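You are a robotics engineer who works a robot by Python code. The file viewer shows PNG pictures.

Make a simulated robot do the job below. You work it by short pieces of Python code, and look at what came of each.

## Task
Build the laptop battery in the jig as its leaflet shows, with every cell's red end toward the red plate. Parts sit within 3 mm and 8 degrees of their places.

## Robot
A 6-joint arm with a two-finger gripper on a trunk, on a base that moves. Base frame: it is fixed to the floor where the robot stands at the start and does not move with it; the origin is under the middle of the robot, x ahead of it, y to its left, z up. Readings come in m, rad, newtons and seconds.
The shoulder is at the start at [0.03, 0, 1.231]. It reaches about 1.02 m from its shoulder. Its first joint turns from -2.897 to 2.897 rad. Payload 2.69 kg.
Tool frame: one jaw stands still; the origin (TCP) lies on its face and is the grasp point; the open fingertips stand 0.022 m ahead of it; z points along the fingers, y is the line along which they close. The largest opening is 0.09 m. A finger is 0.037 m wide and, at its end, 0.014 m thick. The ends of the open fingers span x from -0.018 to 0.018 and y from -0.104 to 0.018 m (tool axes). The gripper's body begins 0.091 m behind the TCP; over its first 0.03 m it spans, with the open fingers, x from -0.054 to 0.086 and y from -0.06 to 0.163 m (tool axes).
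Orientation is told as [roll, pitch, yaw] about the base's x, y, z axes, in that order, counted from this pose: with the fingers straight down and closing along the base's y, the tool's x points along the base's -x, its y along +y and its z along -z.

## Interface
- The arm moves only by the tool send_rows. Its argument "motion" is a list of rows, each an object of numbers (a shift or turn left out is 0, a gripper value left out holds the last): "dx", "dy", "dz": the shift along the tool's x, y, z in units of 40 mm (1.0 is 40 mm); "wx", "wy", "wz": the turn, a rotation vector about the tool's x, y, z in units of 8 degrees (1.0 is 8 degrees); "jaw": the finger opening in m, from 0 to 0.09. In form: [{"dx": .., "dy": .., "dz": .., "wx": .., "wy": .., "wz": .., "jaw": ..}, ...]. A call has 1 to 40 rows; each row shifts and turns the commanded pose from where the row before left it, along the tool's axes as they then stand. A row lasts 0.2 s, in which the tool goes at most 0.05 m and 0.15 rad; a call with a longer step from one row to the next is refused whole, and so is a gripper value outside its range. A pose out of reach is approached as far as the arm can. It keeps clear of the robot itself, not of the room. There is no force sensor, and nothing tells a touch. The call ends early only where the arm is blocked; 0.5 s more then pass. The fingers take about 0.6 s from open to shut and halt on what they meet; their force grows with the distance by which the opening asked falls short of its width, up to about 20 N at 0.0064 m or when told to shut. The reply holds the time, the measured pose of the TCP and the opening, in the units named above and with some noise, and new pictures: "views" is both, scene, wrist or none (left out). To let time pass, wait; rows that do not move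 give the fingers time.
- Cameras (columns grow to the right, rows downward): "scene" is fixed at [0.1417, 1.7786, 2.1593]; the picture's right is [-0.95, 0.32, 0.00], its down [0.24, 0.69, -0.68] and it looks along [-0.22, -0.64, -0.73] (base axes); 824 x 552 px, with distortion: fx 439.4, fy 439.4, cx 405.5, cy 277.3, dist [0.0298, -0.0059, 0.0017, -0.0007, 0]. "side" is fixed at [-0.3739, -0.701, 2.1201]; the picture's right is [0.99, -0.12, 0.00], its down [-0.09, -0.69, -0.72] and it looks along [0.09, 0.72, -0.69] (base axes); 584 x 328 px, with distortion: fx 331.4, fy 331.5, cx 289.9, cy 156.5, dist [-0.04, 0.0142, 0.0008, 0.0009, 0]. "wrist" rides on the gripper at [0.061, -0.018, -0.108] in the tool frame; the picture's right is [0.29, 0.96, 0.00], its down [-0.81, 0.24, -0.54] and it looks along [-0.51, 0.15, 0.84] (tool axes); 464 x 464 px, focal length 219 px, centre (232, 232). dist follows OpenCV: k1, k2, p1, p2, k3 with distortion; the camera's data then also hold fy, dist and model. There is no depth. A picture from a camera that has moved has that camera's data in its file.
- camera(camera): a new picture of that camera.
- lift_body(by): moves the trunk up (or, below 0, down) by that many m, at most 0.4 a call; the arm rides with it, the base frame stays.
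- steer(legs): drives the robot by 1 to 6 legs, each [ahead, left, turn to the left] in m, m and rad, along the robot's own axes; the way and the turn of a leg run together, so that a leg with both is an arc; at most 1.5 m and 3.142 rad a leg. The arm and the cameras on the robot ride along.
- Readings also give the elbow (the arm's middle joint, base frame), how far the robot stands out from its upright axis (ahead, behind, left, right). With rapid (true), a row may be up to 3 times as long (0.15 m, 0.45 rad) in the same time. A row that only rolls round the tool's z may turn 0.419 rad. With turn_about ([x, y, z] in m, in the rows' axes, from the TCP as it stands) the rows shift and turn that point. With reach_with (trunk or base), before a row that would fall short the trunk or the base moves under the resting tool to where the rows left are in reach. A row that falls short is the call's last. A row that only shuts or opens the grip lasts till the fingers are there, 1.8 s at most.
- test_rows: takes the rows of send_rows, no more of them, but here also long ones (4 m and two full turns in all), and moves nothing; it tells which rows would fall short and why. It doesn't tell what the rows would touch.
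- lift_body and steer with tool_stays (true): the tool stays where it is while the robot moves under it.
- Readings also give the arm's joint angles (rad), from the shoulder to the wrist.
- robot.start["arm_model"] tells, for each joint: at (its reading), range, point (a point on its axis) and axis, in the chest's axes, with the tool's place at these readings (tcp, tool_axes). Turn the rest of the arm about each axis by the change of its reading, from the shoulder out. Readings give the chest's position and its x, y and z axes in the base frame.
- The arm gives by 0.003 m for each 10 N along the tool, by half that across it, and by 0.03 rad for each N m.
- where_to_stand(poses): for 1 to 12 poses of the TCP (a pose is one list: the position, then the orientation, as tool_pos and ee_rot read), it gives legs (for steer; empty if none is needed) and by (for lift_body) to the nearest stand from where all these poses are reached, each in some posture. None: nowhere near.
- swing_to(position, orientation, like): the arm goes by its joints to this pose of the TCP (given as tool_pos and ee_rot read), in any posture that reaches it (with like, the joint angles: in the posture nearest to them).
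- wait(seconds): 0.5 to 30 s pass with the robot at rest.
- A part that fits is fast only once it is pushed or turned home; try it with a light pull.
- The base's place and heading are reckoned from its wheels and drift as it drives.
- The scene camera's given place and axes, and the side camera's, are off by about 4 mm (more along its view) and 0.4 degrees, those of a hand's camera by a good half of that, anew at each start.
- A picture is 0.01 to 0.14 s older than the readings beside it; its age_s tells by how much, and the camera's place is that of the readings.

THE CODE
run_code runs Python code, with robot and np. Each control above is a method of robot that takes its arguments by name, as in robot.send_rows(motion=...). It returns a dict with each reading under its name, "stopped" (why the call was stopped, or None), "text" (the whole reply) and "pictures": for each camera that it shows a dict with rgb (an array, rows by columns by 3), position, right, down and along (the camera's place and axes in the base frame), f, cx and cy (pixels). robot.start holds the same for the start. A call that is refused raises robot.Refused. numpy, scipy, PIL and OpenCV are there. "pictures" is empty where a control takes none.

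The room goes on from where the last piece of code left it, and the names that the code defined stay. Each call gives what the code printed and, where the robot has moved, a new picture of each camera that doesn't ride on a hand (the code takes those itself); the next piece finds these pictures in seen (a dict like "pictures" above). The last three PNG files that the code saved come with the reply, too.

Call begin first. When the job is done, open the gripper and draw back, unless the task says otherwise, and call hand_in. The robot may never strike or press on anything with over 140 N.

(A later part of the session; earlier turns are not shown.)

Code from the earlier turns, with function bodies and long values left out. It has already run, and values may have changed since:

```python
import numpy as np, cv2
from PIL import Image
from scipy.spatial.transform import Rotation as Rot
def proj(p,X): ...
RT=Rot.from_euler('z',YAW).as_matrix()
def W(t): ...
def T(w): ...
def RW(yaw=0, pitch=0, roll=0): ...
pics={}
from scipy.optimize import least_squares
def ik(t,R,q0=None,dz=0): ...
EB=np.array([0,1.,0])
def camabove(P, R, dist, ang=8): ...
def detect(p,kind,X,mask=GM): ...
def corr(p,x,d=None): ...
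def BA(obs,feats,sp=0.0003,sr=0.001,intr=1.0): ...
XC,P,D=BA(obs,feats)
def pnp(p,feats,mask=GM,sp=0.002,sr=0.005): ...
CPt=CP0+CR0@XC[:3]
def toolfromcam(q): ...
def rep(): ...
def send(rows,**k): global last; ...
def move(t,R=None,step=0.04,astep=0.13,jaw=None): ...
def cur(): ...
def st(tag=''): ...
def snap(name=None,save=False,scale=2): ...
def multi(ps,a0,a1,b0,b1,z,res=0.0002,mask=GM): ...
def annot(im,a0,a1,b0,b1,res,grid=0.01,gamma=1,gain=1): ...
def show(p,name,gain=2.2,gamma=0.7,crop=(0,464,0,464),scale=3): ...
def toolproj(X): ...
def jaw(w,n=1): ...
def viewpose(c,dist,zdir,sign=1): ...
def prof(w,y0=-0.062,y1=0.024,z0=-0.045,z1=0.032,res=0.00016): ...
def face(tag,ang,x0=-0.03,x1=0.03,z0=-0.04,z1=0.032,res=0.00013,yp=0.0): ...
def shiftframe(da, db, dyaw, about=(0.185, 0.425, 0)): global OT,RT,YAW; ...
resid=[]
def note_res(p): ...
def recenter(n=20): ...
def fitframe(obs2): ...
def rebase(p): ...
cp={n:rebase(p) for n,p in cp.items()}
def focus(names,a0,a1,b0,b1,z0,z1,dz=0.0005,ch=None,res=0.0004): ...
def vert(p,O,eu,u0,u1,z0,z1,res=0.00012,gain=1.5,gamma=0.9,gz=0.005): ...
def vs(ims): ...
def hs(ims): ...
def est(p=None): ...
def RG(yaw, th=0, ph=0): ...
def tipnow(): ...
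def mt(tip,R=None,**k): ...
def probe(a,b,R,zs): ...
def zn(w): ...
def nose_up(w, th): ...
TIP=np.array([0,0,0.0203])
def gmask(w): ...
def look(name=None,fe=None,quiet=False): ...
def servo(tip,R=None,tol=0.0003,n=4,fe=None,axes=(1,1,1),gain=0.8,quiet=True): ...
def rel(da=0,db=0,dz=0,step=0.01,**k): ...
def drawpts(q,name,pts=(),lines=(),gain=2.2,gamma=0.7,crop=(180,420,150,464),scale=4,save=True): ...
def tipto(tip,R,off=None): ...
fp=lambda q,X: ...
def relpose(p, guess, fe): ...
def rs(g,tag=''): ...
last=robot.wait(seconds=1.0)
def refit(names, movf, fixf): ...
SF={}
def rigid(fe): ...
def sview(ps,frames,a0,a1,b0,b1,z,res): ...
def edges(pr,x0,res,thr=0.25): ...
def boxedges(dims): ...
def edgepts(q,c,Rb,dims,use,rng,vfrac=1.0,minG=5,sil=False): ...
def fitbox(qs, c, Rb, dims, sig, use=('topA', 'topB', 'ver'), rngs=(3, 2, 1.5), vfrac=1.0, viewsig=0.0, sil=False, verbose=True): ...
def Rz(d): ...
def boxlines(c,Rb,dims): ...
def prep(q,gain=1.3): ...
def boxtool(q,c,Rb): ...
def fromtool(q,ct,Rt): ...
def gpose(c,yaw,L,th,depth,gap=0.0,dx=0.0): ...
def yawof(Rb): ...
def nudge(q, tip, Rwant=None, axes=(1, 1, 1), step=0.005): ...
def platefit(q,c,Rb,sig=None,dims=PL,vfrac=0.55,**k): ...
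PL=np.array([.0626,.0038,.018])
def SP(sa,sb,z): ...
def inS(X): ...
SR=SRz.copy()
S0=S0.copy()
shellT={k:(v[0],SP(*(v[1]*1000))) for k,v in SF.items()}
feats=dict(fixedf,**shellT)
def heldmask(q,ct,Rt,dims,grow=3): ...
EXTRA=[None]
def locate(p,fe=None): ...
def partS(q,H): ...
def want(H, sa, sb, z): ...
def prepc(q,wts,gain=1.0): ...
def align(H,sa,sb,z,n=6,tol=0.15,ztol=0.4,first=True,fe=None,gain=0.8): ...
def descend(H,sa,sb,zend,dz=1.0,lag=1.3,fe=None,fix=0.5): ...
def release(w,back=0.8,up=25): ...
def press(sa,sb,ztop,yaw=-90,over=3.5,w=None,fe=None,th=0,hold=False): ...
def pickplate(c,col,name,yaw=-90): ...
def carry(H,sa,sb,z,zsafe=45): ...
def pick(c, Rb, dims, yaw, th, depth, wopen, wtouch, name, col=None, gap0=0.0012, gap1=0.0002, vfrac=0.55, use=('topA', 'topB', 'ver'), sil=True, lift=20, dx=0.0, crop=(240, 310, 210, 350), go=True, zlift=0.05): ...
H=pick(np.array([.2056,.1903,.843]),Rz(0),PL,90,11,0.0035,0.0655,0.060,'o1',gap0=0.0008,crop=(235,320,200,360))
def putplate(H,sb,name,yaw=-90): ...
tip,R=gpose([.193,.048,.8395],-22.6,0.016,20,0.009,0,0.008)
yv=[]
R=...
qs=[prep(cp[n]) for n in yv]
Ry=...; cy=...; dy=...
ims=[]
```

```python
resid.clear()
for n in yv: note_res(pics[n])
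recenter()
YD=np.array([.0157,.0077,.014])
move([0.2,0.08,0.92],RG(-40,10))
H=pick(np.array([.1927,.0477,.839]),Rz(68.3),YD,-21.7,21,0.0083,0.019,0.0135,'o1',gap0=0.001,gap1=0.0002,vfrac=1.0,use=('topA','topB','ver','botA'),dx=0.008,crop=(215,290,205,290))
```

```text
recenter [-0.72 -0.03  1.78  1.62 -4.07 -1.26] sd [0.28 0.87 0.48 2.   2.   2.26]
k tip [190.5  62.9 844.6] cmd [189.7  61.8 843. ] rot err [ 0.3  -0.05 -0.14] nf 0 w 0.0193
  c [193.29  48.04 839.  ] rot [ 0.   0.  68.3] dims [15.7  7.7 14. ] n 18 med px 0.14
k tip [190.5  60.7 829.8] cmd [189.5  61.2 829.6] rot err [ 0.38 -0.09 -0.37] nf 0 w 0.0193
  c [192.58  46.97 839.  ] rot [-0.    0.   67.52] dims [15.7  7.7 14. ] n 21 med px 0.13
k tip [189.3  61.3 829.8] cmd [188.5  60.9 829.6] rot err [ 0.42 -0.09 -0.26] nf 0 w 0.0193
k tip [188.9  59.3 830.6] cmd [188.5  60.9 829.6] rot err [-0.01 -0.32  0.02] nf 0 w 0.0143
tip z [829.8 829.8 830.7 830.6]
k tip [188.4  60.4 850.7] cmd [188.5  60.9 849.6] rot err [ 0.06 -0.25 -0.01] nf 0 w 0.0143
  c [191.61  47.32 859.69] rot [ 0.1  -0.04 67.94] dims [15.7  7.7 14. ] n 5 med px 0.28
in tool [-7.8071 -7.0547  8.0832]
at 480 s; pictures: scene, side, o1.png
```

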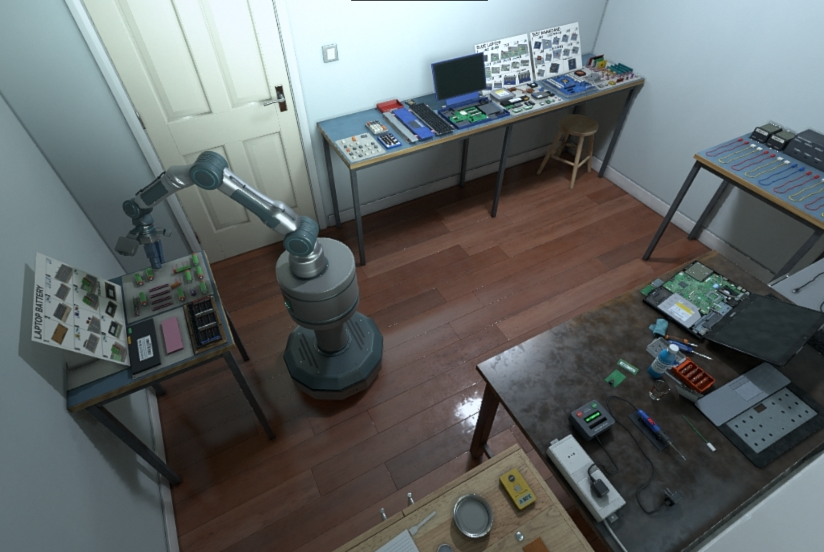

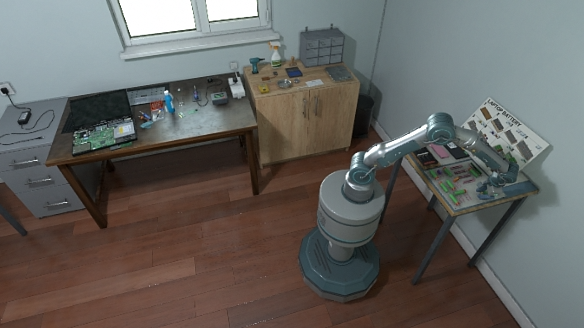

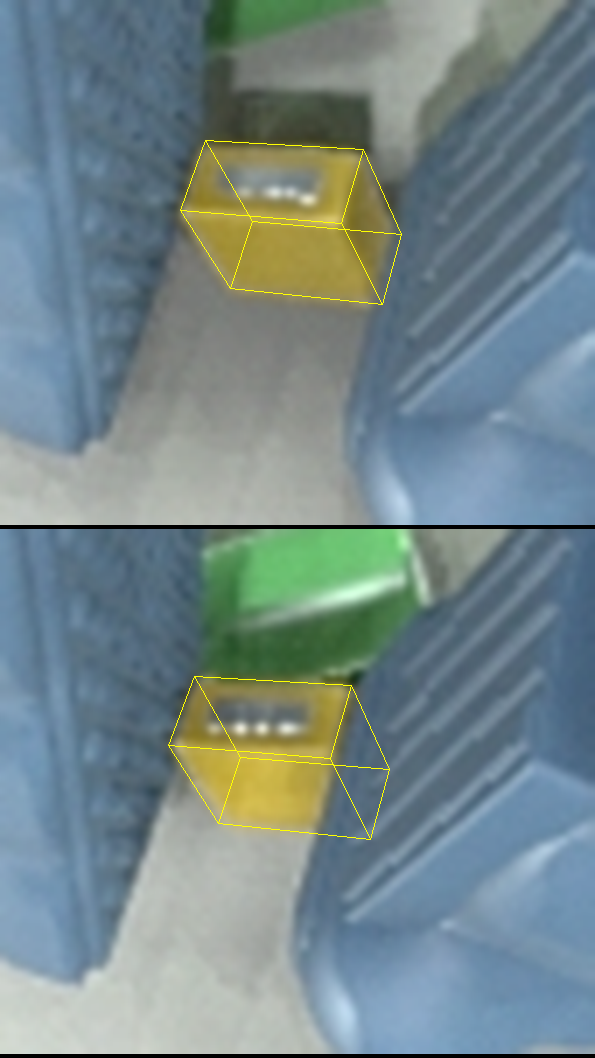

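```python
H['yaw']=-90
rel(dz=35,step=0.02)
mt([0.14,0.25,0.90],RG(60,15),step=0.03);mt([0.11,0.40,0.89],RG(140,20),step=0.03)
tip,Rw=want(H,33.3,-2.25,30);mt(tip,Rw,step=0.02)
q=align(H,33.3,-2.25,16,fe=shellT,n=2)
def nomask(q):
    q['mk']=np.zeros((464,464),bool);return q
c2,R2=fromtool(q,H['c'],H['R'])
i1=drawpts(q,'',gain=2,gamma=.8,crop=(225,275,215,275),scale=12,save=False)
i2=drawpts(q,'',lines=boxlines(c2,R2,H['d']),gain=2,gamma=.8,crop=(225,275,215,275),scale=12,save=False)
Image.fromarray(hs([i1,i2])).save('o1.png');drawpts(q,'o2',gain=2.5,gamma=.8,crop=(150,400,130,430),scale=4);
```

```text
aligned [34.18 -1.65 15.71] rot [-0.11  0.17 -0.08] nf 1 rms 0.06 tries 2
at 490 s; pictures: scene, side, o1.png, o2.png
```

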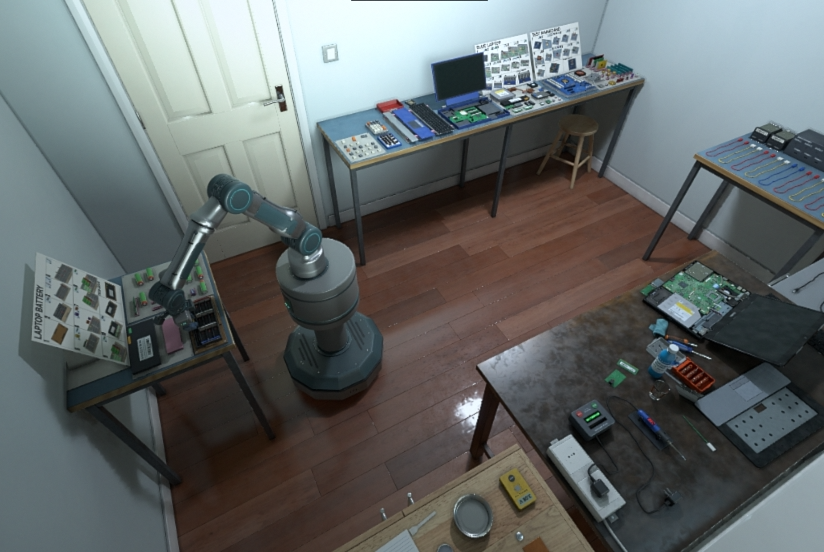

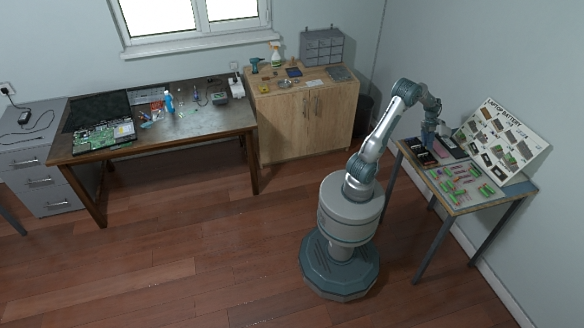

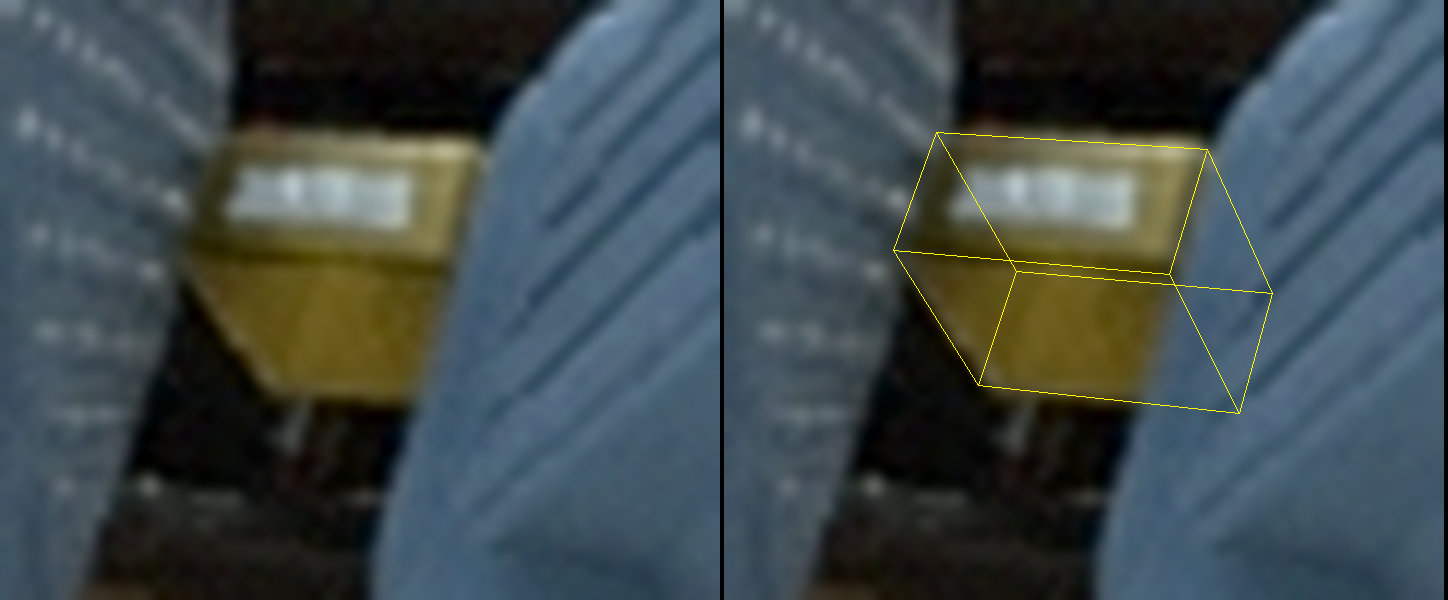

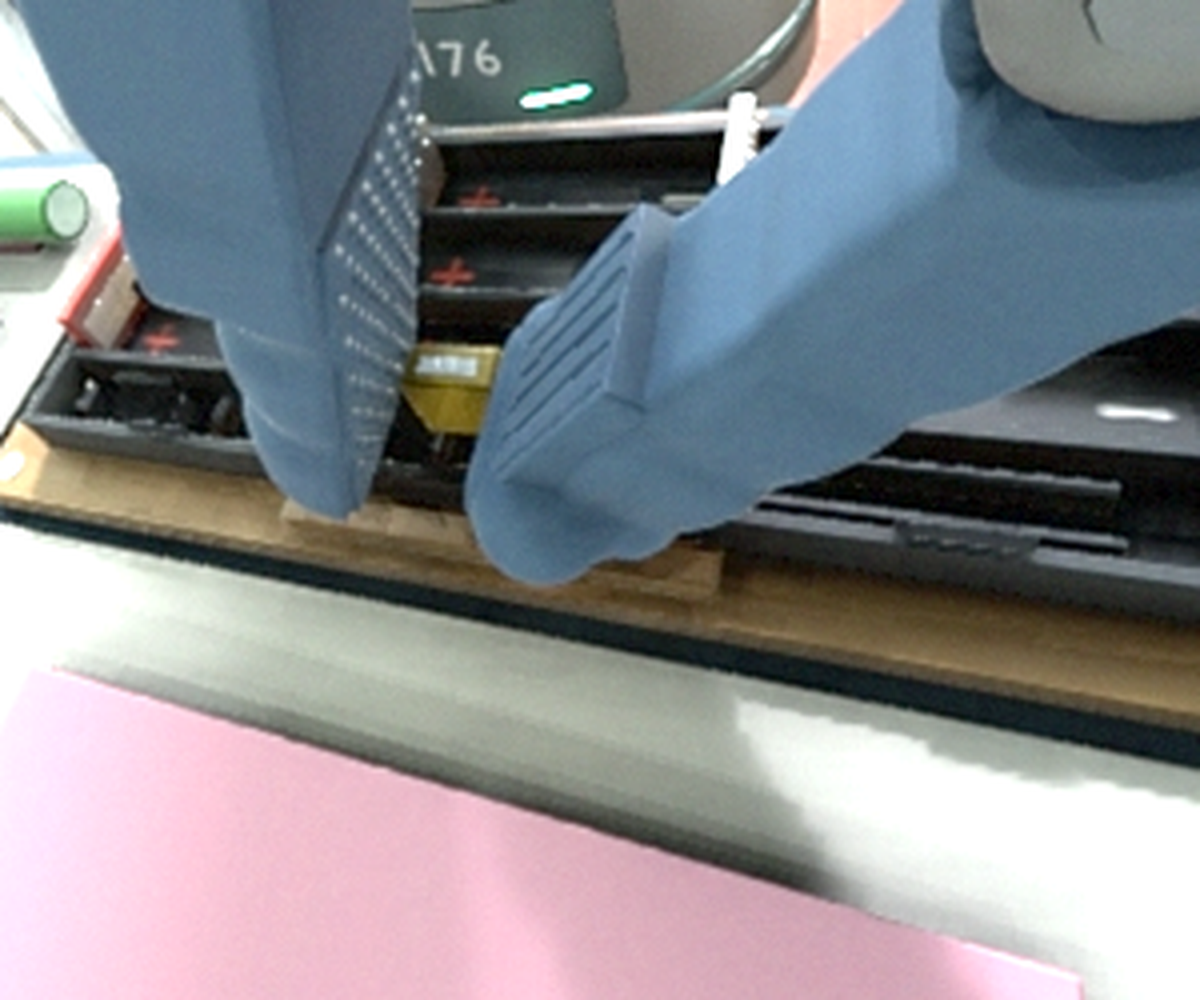

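```python
OCC=[[0.9,3.5,-103,103,8],[-21.2,-18.6,-103,103,8],[22.6,25.4,-109,109,9.7],[-43.6,-40.8,-109,109,9.7],[40.8,43.6,-109,109,9.7],[-43.6,43.6,106.8,109.4,9.7],[-43.6,43.6,-109.8,-107.2,9.7]]+[[-40.5,22.5,b-2.1,b+2.1,18.8] for b in(104.7,34.7,-35.3,-105.3)]
def visibleS(q,Ps):
    cam=inS(T(q['position']));d=cam-Ps;vis=np.ones(Ps.shape[:-1],bool)
    for a0,a1,b0,b1,h in OCC:
        lo=np.array([a0-.5,b0-.5,-1]);hi=np.array([a1+.5,b1+.5,h+.3])
        t0=(lo-Ps)/d;t1=(hi-Ps)/d;tn=np.minimum(t0,t1).max(-1);tf=np.maximum(t0,t1).min(-1)
        vis&=~((tf>tn)&(tf>0))
    return vis
def tmpl(kind,A,B):
    f=lambda x,h:1/(1+np.exp((np.abs(x)-h)/0.33))
    return f(A,0.9)*f(B,4.7) if kind=='minus' else np.maximum(f(A,0.9)*f(B,5.0),f(A,5.0)*f(B,0.9))
def detect2(q,kind,Xs,mk):
    A,B=np.meshgrid(np.arange(-6.5,6.6,0.35) if kind=='plus' else np.arange(-4.2,4.3,0.35),np.arange(-7.5,7.6,0.35),indexing='ij')
    Ps=Xs+np.stack([A,B,0*A],-1);uv=proj(q,W(S0+Ps@SR.T/1000))
    ok=(uv.min(-1)>2)&(uv.max(-1)<461);ui=np.clip(uv,0,463).astype(int);ok&=~mk[ui[...,1],ui[...,0]]
    if ok.mean()<0.4: return None
    ok&=visibleS(q,Ps);t0=tmpl(kind,A,B)
    if (t0*ok).sum()<(0.6 if kind=='plus' else 0.85)*t0.sum(): return None
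    im=cv2.remap(q['rgb'].astype(np.float32),(uv[...,0]-.5).astype(np.float32),(uv[...,1]-.5).astype(np.float32),cv2.INTER_CUBIC)
    s_=(im[...,0]-im[...,1:].mean(-1) if kind=='plus' else im.min(-1))[ok];s_=s_-s_.mean();s_/=np.linalg.norm(s_)+1e-9;a,b=A[ok],B[ok]
    def nc(d):
        t=tmpl(kind,a-d[0],b-d[1]);t=t-t.mean();return -(t@s_)/(np.linalg.norm(t)+1e-9)
    g_=[(nc((x,y)),x,y) for x in np.arange(-2,2.1,1) for y in np.arange(-2,2.1,1)];_,x,y=min(g_)
    from scipy.optimize import minimize
    r=minimize(nc,[x,y],method='Nelder-Mead',options=dict(xatol=0.02,fatol=1e-4,initial_simplex=[[x,y],[x+.4,y],[x,y+.4]]))
    if -r.fun<0.75 or np.abs(r.x).max()>2.8: return None
    return proj(q,W(SP(*(Xs+[r.x[0],r.x[1],0]))))
MARKS=dict(SF)
def locate(p,fe=None):
    fe=feats if fe is None else fe
    q=corr(p,XC);a,Ra=p['tool'];d0=np.r_[0.35*((a+Ra@CPt)-q['position']),0,0,0];q=corr(p,XC,d0);mk=gmask(p['width'])
    if EXTRA[0] is not None: mk=mk|EXTRA[0]
    o=[(X,detect2(q,kind,SF[k][1]*1000,mk) if k in SF else detect(q,kind,X,mk)) for k,(kind,X) in fe.items() if k not in SF or k in MARKS];o=[(X,uv) for X,uv in o if uv is not None];rms=0
    for it in range(3):
        if not o: break
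        Pp=W(np.array([a for a,b in o]));UV=np.array([b for a,b in o])
        f=lambda d:np.r_[(proj(corr(p,XC,d0+d),Pp)-UV).ravel()/0.15,d[:3]/0.0005,d[3:]/0.0012]
        r=least_squares(f,np.zeros(6),loss='soft_l1',x_scale=1e-3);q=corr(p,XC,d0+r.x)
        e=np.linalg.norm(r.fun[:-6].reshape(-1,2),axis=1)*0.15;rms=np.sqrt(np.mean(e**2))
        if e.max()<0.55: break
        o=[a for a,b in zip(o,e) if b<max(0.55,0.7*e.max())]
    q['nf']=len(o);q['rms']=rms;b,Rb=toolfromcam(q);q['tp']=T(b);q['tR']=RT.T@Rb;q['tip']=q['tp']+q['tR']@TIP;q['used']=[a for a,b in o]
    return q
ex=EXTRA[0];EXTRA[0]=None
for n in ('h0','h5','h10','h12'):
    q2=locate(pics[n],shellT);print(n,q2['nf'],round(q2['rms'],2),((q2['position']-cp[n]['position'])*1000).round(2))
EXTRA[0]=ex
q=locate(pics['k'],shellT);print(q['nf'],q['rms'],[inS(X).round() for X in q['used']],partS(q,H))
q=prepc(q,[.6,.6,-1.2],2);m=np.zeros((464,464),np.uint8)
cv2.fillPoly(m,[np.round(464-np.array([[258,228],[254.5,236],[250,255],[246,275],[280,275],[280,228]])).astype(np.int32)],1);q['mk']=m>0
c2,R2,_=fitbox([q],*fromtool(q,H['c'],H['R']),YD,[.001,.001,0,.02,.03,.03,0,0,0],use=('topA','topB','ver','botA'),sil=True,rngs=(2,1.2))
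print(inS(c2-R2[:,2]*YD[2]))
i2=drawpts(q,'o1',lines=boxlines(c2,R2,H['d']),gain=2,gamma=.8,crop=(225,275,215,275),scale=12)
```

```text
h0 12 0.12 [0.1  0.04 0.06]
h5 15 0.22 [ 0.21  0.26 -0.12]
h10 9 0.13 [ 0.07  0.   -0.1 ]
h12 10 0.13 [ 0.17 -0.14  0.  ]
3 0.13652944932021338 [array([-31., -23.,   0.]), array([ -9., -23.,   0.]), array([ 13., -93.,   0.])] (array([33.7803, -1.3071, 15.8789]), array([-0.1172,  0.1752, -0.0619]))
  c [112.5  423.05 861.83] rot [  1.28   0.26 -89.66] dims [15.7  7.7 14. ] n 20 med px 0.25
[33.8824 -1.0361 15.8825]
at 490 s; pictures: o1.png
```

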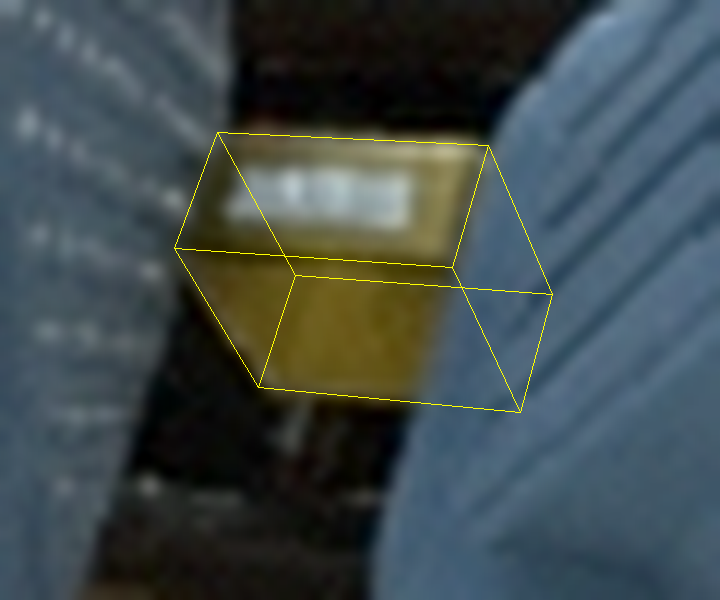

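```python
def avgsnap(n=4):
    p=snap();acc=p['rgb'].astype(np.float32)
    for i in range(n-1): acc+=snap()['rgb']
    p['rgb']=(acc/n).round().astype(np.uint8);return p
def flat(Rt):
    x=Rt[:,0].copy();x[0]=0;x/=np.linalg.norm(x);y=np.array([np.sign(Rt[0,1]),0,0.]);return np.array([x,y,np.cross(x,y)]).T
q=locate(avgsnap(),shellT);q=prepc(q,[.6,.6,-1.2],2);q['mk']=m>0
c2,R2,d2=fitbox([q],*fromtool(q,H['c'],flat(H['R'])),YD,[.001,.001,0,.01,.08,.003,0,0.0003,0],use=('topA','topB','ver','botA'),sil=True,rngs=(2,1.5,1.2))
print(inS(c2-R2[:,2]*YD[2]))
i1=drawpts(q,'o1',lines=boxlines(c2,R2,d2),gain=2,gamma=.8,crop=(225,275,215,275),scale=12,save=False)
im=q['fimg'][::-1,::-1][225:275,215:275];i2=cv2.resize(np.clip(im*2+60,0,255).astype(np.uint8),None,fx=12,fy=12,interpolation=cv2.INTER_CUBIC)
Image.fromarray(hs([i1,i2])).save('o1.png')
```

```text
c [112.71 423.25 861.84] rot [ -0.42   0.39 -89.9 ] dims [15.7  8.3 14. ] n 20 med px 0.29
[33.6801 -0.8131 15.8866]
at 490 s; pictures: o1.png
```

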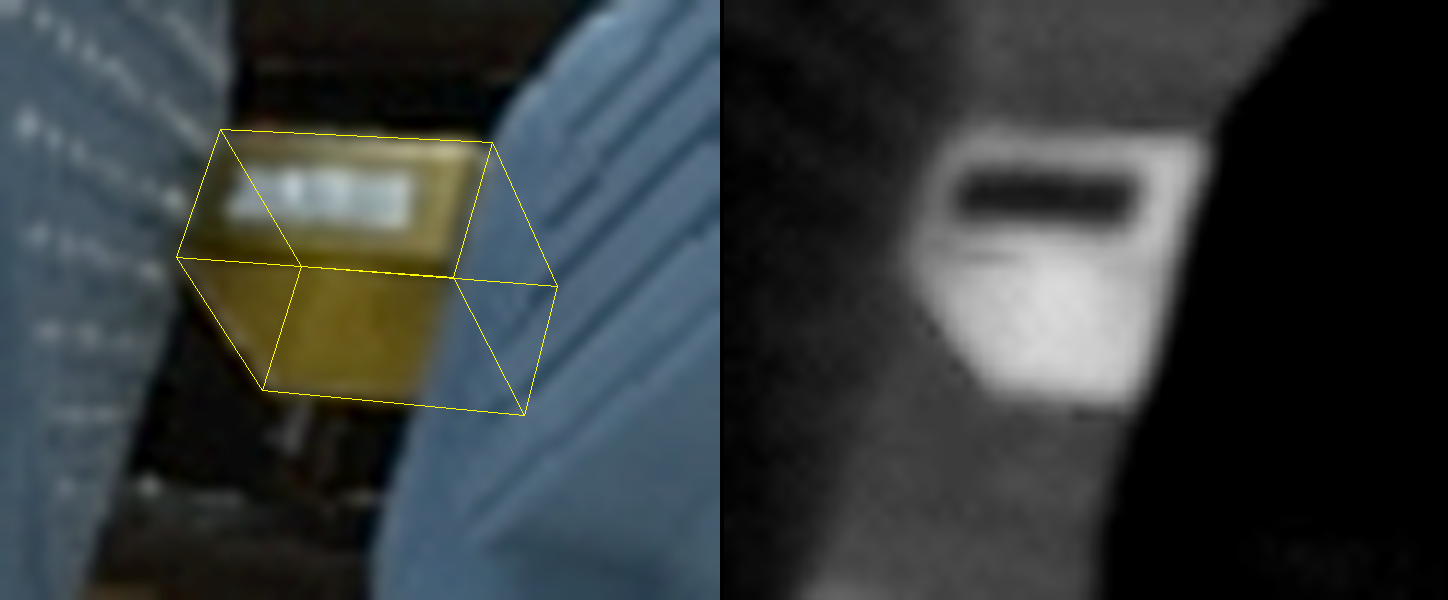

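```python
H['c'],H['R']=boxtool(q,c2,R2)
def descend(H,sa,sb,zend,dz=1.0,lag=1.3,fe=None,fix=0.5,zfix=7.5):
    q=look('k',fe=fe,quiet=True);b,e=partS(q,H);zc=b[2];d=np.array([sa,sb])-b[:2];d=np.where(np.abs(d)>0.12,fix*d,0) if b[2]>zfix else np.zeros(2)
    while zc>zend+0.01:
        s_=min(dz,zc-zend);zc-=s_;rel(d[0],d[1],-s_)
        q=look('k',fe=fe,quiet=True);b,e=partS(q,H);print('  want z %.1f'%zc,b.round(2),'rot',e.round(1),'nf',q['nf'],'w',last['width'])
        if b[2]-zc>lag: print('  lagging');return q,False
        d=np.array([sa,sb])-b[:2];d=np.where(np.abs(d)>0.12,fix*d,0) if b[2]>zfix else np.zeros(2)
    return q,True
q=align(H,33.35,-2.35,7.3,fe=shellT,n=6,tol=0.18,gain=0.6)
i1=drawpts(q,'',gain=3,gamma=.7,crop=(225,290,205,285),scale=9,save=False)
q,ok=descend(H,33.35,-2.35,3.8,dz=0.8,fe=shellT,zfix=5.7,lag=1.2)
c2,R2=fromtool(q,H['c'],H['R'])
i2=drawpts(q,'',lines=boxlines(c2,R2,H['d'])[:2],gain=3,gamma=.7,crop=(225,290,205,285),scale=9,save=False)
Image.fromarray(hs([i1,i2])).save('o1.png')
```

```text
aligned [33.39 -1.92  6.98] rot [ 0.11  0.27 -0.05] nf 3 rms 0.09 tries 6
  want z 6.2 [33.29 -2.02  6.9 ] rot [ 0.1  0.3 -0. ] nf 3 w 0.0143
  want z 5.4 [33.14 -3.13  6.15] rot [ 0.1  0.3 -0.1] nf 2 w 0.0143
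  want z 4.6 [32.89 -2.9   5.46] rot [ 0.1  0.3 -0.1] nf 2 w 0.0143
  want z 3.8 [32.89 -2.81  5.37] rot [ 0.1  0.4 -0. ] nf 2 w 0.0143
  lagging
at 494 s; pictures: scene, side, o1.png
```

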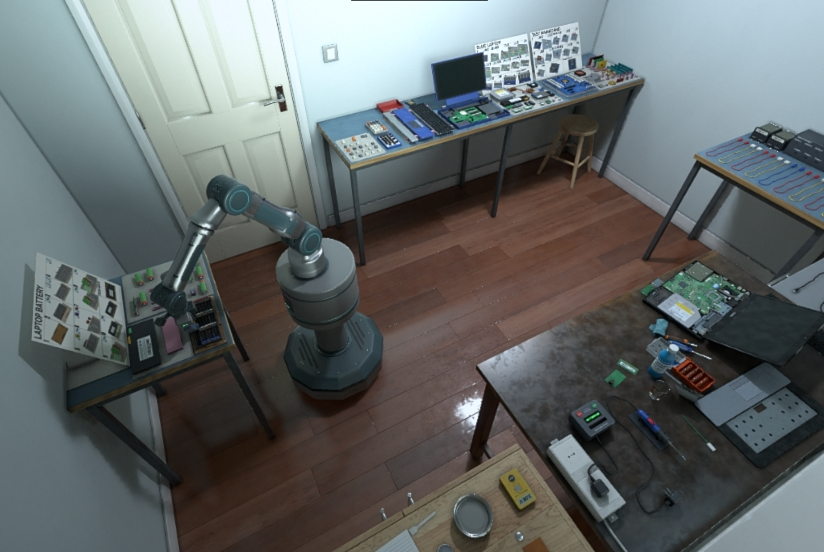

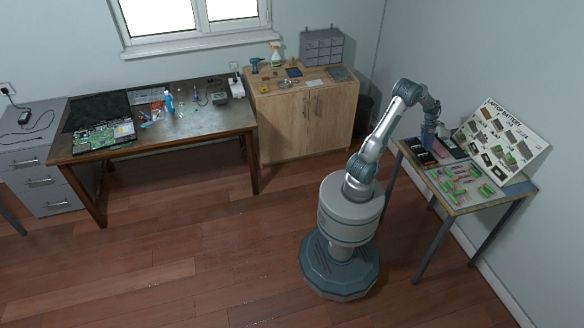

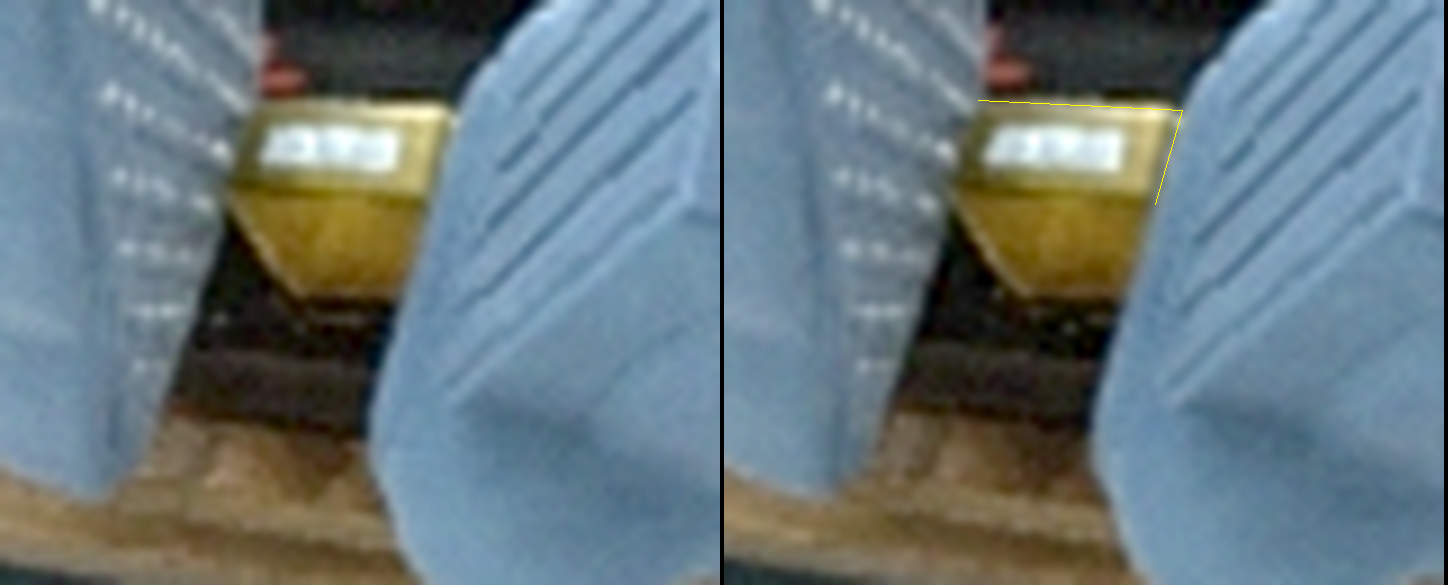

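```python
def fine(H,sa,sb,z,n=12,tol=0.15,fe=None,gain=0.6,ztol=0.45):
    for i in range(n):
        q=locate(avgsnap(2),fe);cp['k']=q;b,e=partS(q,H);d=np.array([sa,sb,z])-b;print('  ',b.round(2),q['nf'],end=';')
        if max(abs(d[0]),abs(d[1]))<tol and abs(d[2])<ztol: break
        if i<n-1: rel(*(gain*d))
    print();return q
rel(0.3,0.3,1.4)
q=fine(H,33.35,-2.3,5.6,fe=shellT,tol=0.2)
q=locate(avgsnap(6),shellT)
pk=lambda b0,b1,a0,a1,z=5.7:[[SP(a0,b0,z),SP(a1,b0,z),SP(a1,b1,z),SP(a0,b1,z),SP(a0,b0,z)]]
i1=drawpts(q,'',gain=4,gamma=.7,crop=(225,290,205,285),scale=9,save=False)
i2=drawpts(q,'',lines=pk(-10.6,6.1,29.1,37.7),gain=4,gamma=.7,crop=(225,290,205,285),scale=9,save=False)
Image.fromarray(hs([i1,i2])).save('o1.png');print(partS(q,H),inS(q['tip']))
```

```text
[33.9  -2.79  5.69] 2;   [33.09 -2.5   5.  ] 2;   [33.07 -2.55  4.96] 2;   [33.36 -1.5   6.92] 3;   [33.33 -1.66  6.37] 3;   [33.37 -2.66  5.37] 1;   [33.48 -3.05  5.34] 1;   [33.33 -3.01  5.27] 1;   [33.86 -2.16  5.68] 1;   [33.06 -2.36  5.28] 2;   [33.33 -2.08  5.51] 2;   [33.15 -2.22  5.44] 2;
(array([33.2319, -2.252 ,  5.4235]), array([ 0.1369,  0.3053, -0.1249])) [ 41.0373 -13.6968  10.5035]
at 500 s; pictures: scene, side, o1.png
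```

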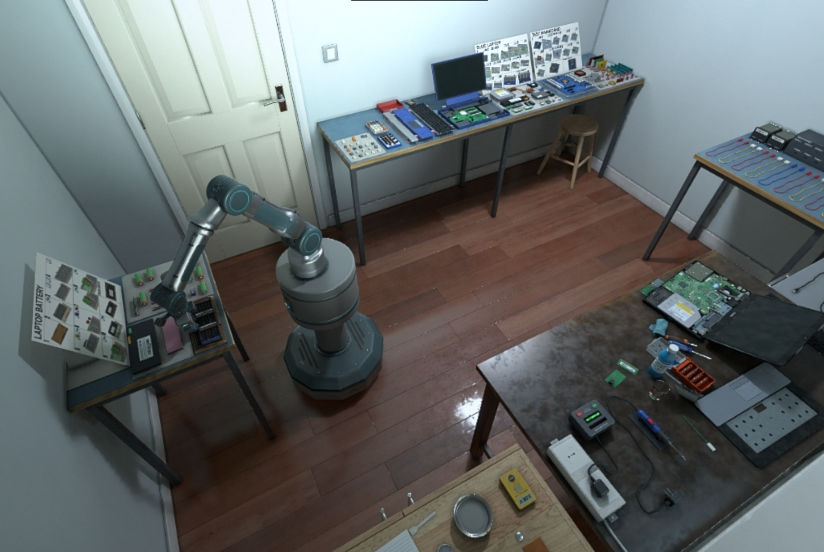

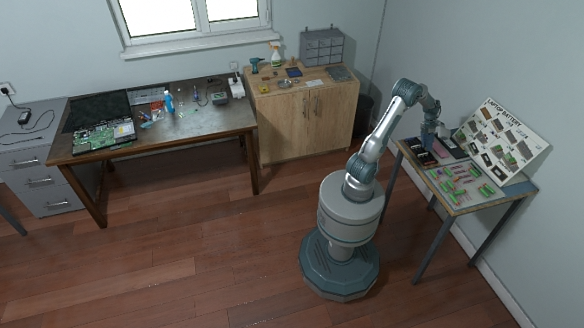

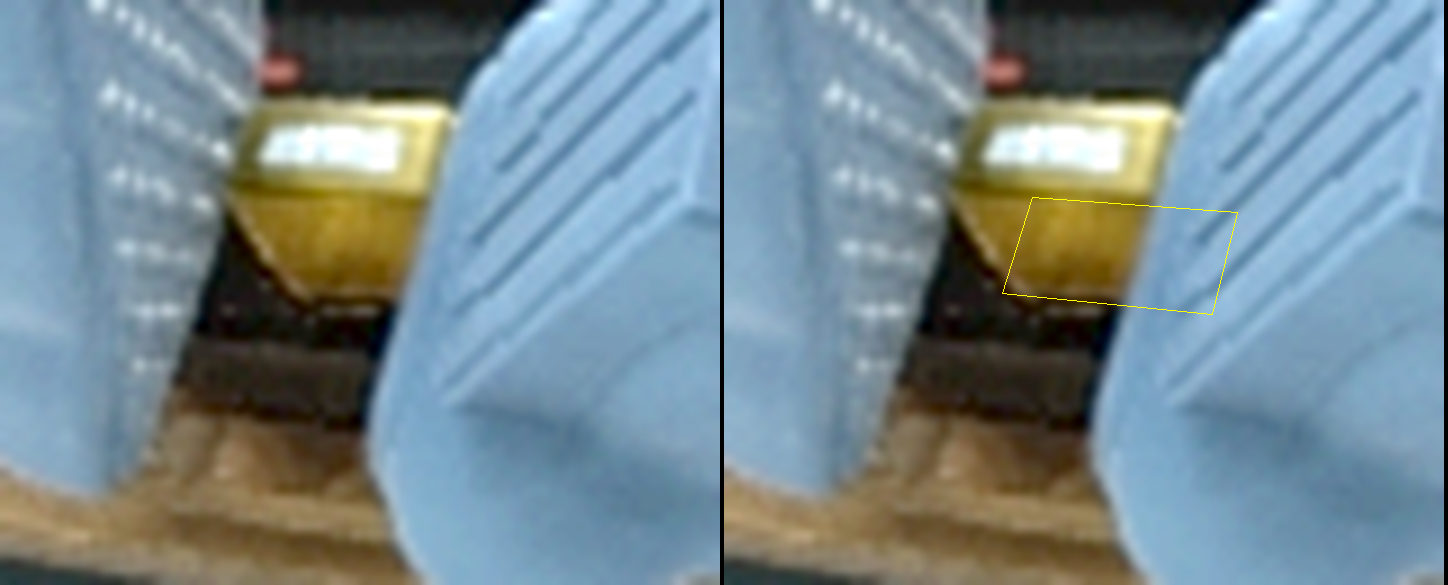

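```python
jaw(0.0175,2);q=look('k',fe=shellT)
i1=drawpts(q,'',gain=3,gamma=.7,crop=(225,290,205,285),scale=8,save=False)
EXTRA[0]=None
rel(0,-0.5,0);rel(dz=14,step=0.004);rel(dz=10,jaw=0.05);jaw(0.05)
q=look('k',fe=shellT)
i2=drawpts(q,'',lines=boxlines(SP(33.35,-2.25,14.2),SR@Rz(90),[.016,.008,.014]),gain=3,gamma=.7,crop=(245,310,205,295),scale=8,save=False)
Image.fromarray(hs([i1,i2])).save('o1.png')
```

```text
k tip [120.5 410.1 843.8] cmd [119.4 412.4 842.3] rot err [-0.18 -0.08  0.16] nf 2 w 0.0171
k tip [120.8 410.4 867.5] cmd [119.4 411.9 866.3] rot err [-0.24  0.02  0.18] nf 7 w 0.0496
at 503 s; pictures: scene, side, o1.png
```

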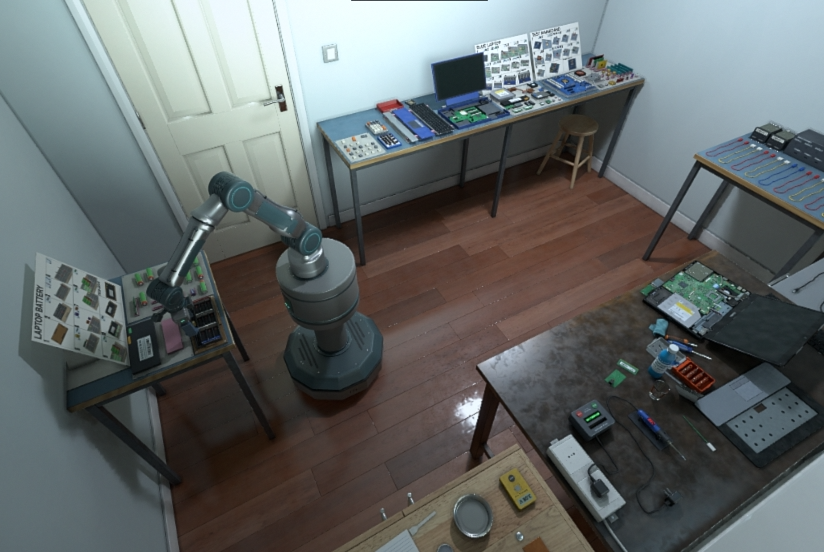

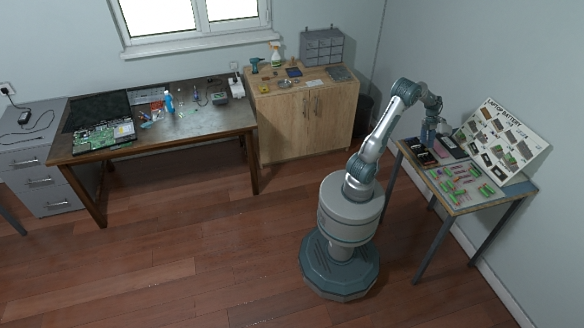

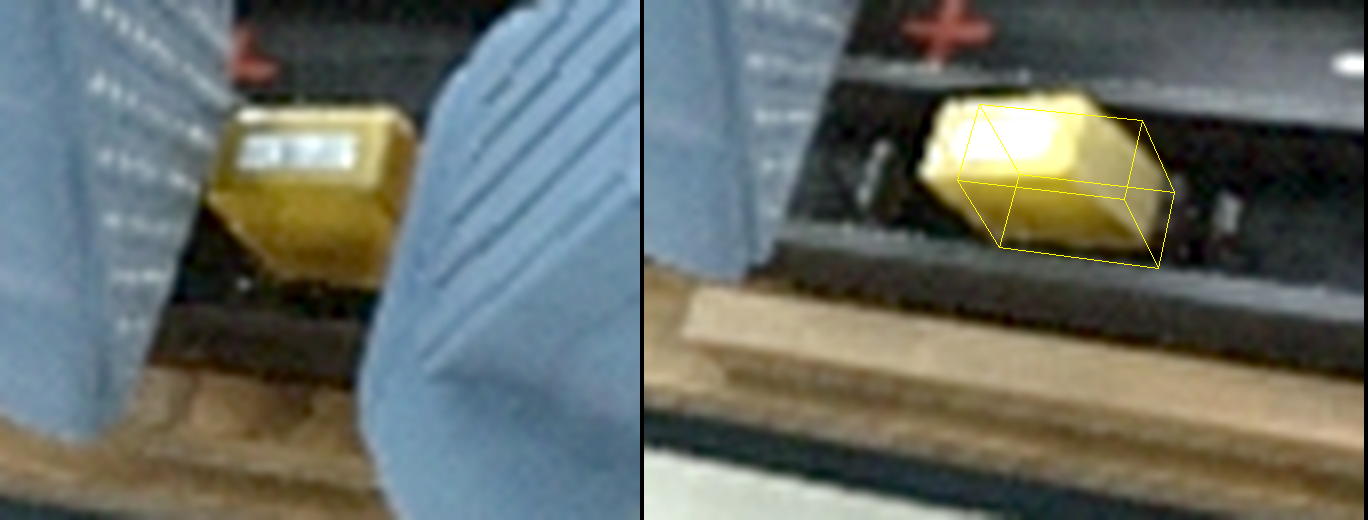

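```python
def views(C,lst,tag,fe=None,w=0.09,n=2):
    out=[]
    for i,(yaw,pit,ang,d) in enumerate(lst):
        R=RW(yaw,pit);t=camabove(C,R,d,ang)+Rz(yaw)@[0,0.012,0]
        tipz=(t+(RT.T@R)@TIP)[2]
        if tipz<0.868: t=t+[0,0,0.868-tipz]
        move(t,R,jaw=w);q=locate(avgsnap(n),fe);cp[tag+str(i)]=q;out.append(q)
    return out
def crops(qs,C,lines=(),r=28,scale=7,gain=3,gamma=.7):
    ims=[]
    for q in qs:
        u,v=np.clip((464-proj(q,W(C))).astype(int),r,464-r)
        ims.append(drawpts(q,'',lines=lines,gain=gain,gamma=gamma,crop=(v-r,v+r,u-r,u+r),scale=scale,save=False))
    return hs(ims)
rel(dz=10)
C=SP(33.3,-2.3,10)
qs=views(C,[(170,-18,22,0.165),(90,0,5,0.165),(0,0,0,0.165),(0,-22,22,0.165)],'z',shellT)
print([q['nf'] for q in qs])
for q in qs: prepc(q,[.6,.6,-1.2],1.5)
R0_=SR@Rot.from_euler('x',18,degrees=True).as_matrix()@Rz(90)
cy,Ry,dy=fitbox(qs,SP(33.3,-5,16),R0_,[.016,.008,.014],[.002,.002,.002,.05,.1,.03,0,0,0],use=('topA','topB','ver'),sil=True,vfrac=0.6,rngs=(4,3,2,1.5))
print('top',inS(cy),'bottom',inS(cy-Ry[:,2]*.014),'ends',inS(cy-Ry[:,2]*.014+Ry[:,0]*.008),inS(cy-Ry[:,2]*.014-Ry[:,0]*.008))
Image.fromarray(vs([crops(qs,C),crops(qs,C,boxlines(cy,Ry,dy))])).save('o1.png')
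```

```text
[4, 11, 8, 14]
  c [113.24 417.85 848.16] rot [  8.16 -21.56  88.15] dims [16.  8. 14.] n 80 med px 0.25
top [34.3463 -6.2999 16.2034] bottom [32.4948 -1.1569  3.3146] ends [32.691   6.2808  6.2543] [32.2986 -8.5946  0.3749]
at 512 s; pictures: scene, side, o1.png
```

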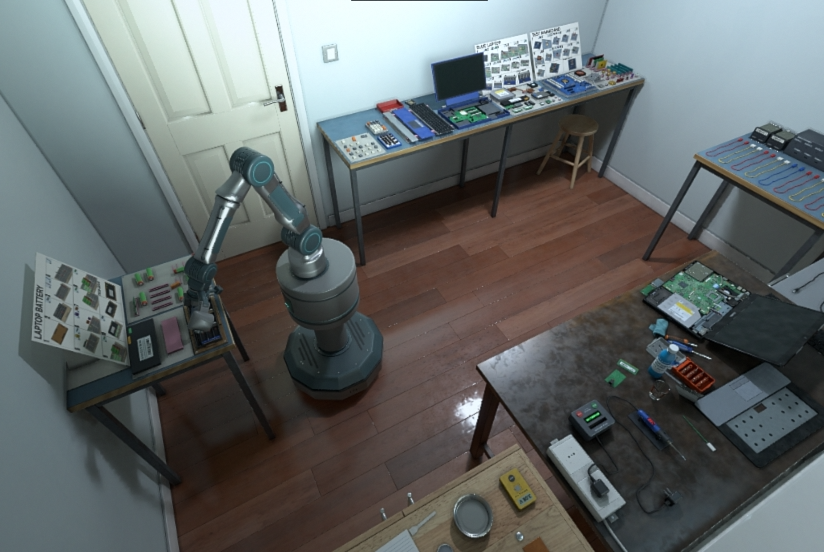

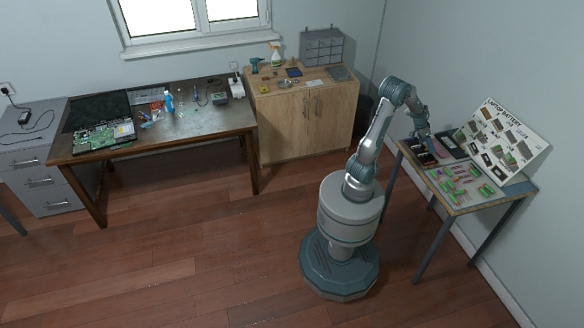

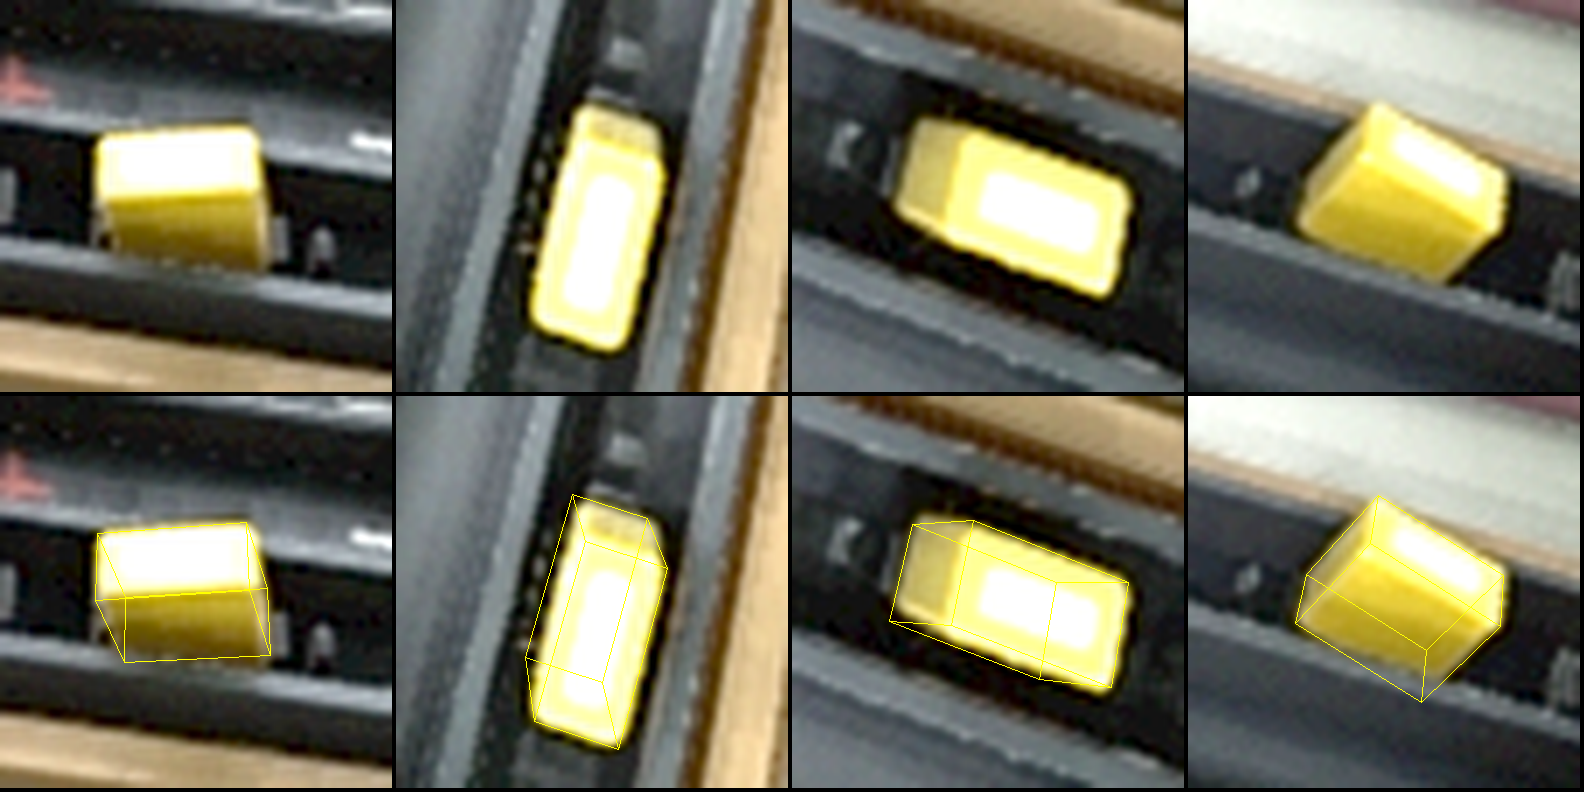

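```python
R=RG(yawof(SR),0)
mt(SP(43,-2.5,32),R,jaw=0.075)
q=servo(SP(43,-2.5,20.5),R,fe=shellT,n=3)
ims=[]
def shot(tag=''):
    q=look('k',fe=shellT,quiet=True);print(tag,'tip',inS(q['tip']).round(2),'cmd',inS(tipnow()).round(2),q['nf'])
    ims.append(drawpts(q,'',gain=2.5,gamma=.7,crop=(255,305,200,260),scale=6,save=False));return q
shot()
rel(0,0,-2,step=0.002);shot()
rel(0,0.4,-2,step=0.002);shot()
rel(0,0.5,-2,step=0.002);q=shot()
Image.fromarray(hs(ims)).save('o1.png')
```

```text
servo err [-0.12  0.01  0.36] cmd off [-1.7  0.6  0.3] nf 15
 tip [42.88 -2.5  20.86] cmd [41.33 -1.88 20.78] 15
 tip [42.89 -2.46 18.69] cmd [41.33 -1.88 18.78] 15
 tip [42.2  -2.24 16.67] cmd [41.33 -1.48 16.78] 15
 tip [41.88 -1.29 14.72] cmd [41.32 -0.98 14.78] 14
at 517 s; pictures: scene, side, o1.png
```

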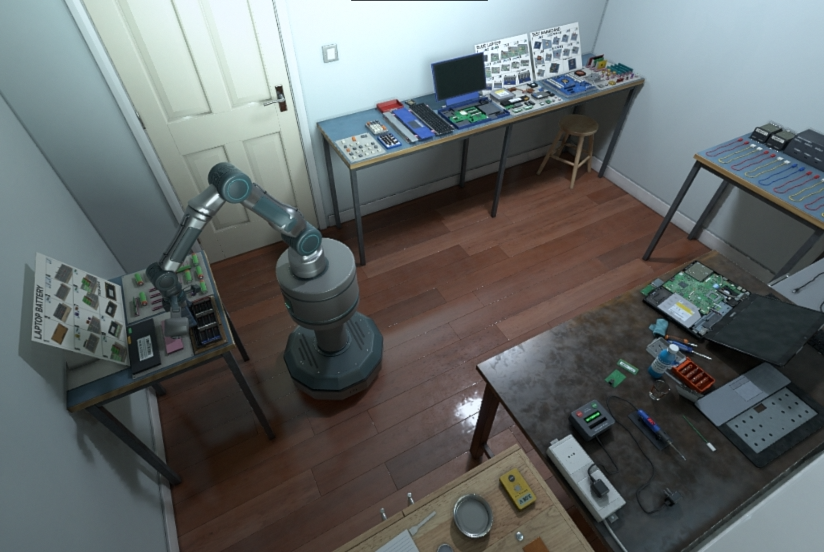

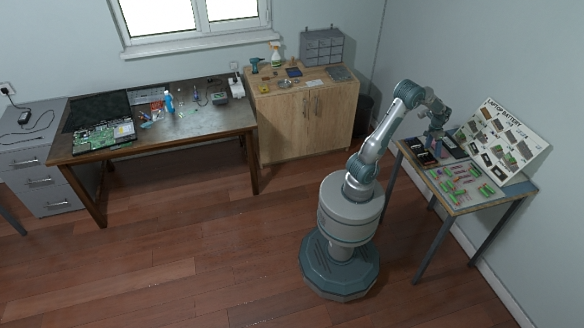

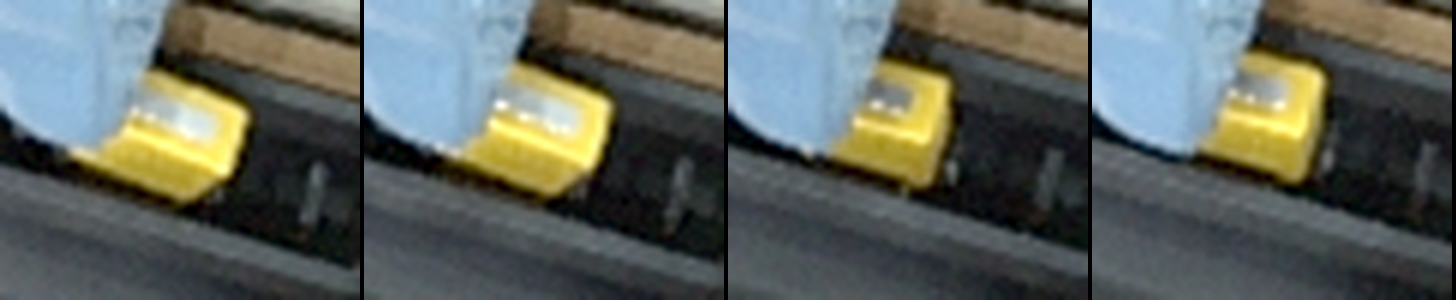

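```python
ims=[]
rel(0,0,-3.5,step=0.002);q=shot('pressed')
rel(dz=25,step=0.008)
qs=views(C,[(0,0,0,0.165),(0,-22,22,0.165)],'z',shellT)
for q in qs: prepc(q,[.6,.6,-1.2],1.5)
cy,Ry,dy=fitbox(qs,SP(33.3,-2.3,14.2),SR@Rz(90),[.016,.008,.014],[.002,.002,.002,.02,.05,.03,0,0,0],use=('topA','topB','ver'),sil=True,vfrac=0.5,rngs=(3,2,1.5))
print('top',inS(cy))
Image.fromarray(crops(qs,C,boxlines(cy,Ry,dy))).save('o1.png')
for th,dep in((13.5,0.0035),(10,0.009)):
    tip,R=gpose([.296,.2175,.842],0,0.088,th,dep,0,-0.009);print(ik(tipto(tip,R),R),nose_up(87,th))
```

```text
pressed tip [41.77 -1.43 14.54] cmd [41.32 -0.98 11.28] 14
  c [112.24 421.89 846.3 ] rot [ 0.46  0.74 89.82] dims [16.  8. 14.] n 46 med px 0.54
top [33.3246 -2.2755 14.3414]
(array([ 0.12,  0.83,  0.  ,  1.16,  0.25,  1.19, -0.22]), 0.0) -0.18547349786785716
(array([ 0.1 ,  0.83,  0.  ,  1.17,  0.19,  1.17, -0.18]), 0.0) 5.682387527547959
at 520 s; pictures: scene, side, o1.png
```

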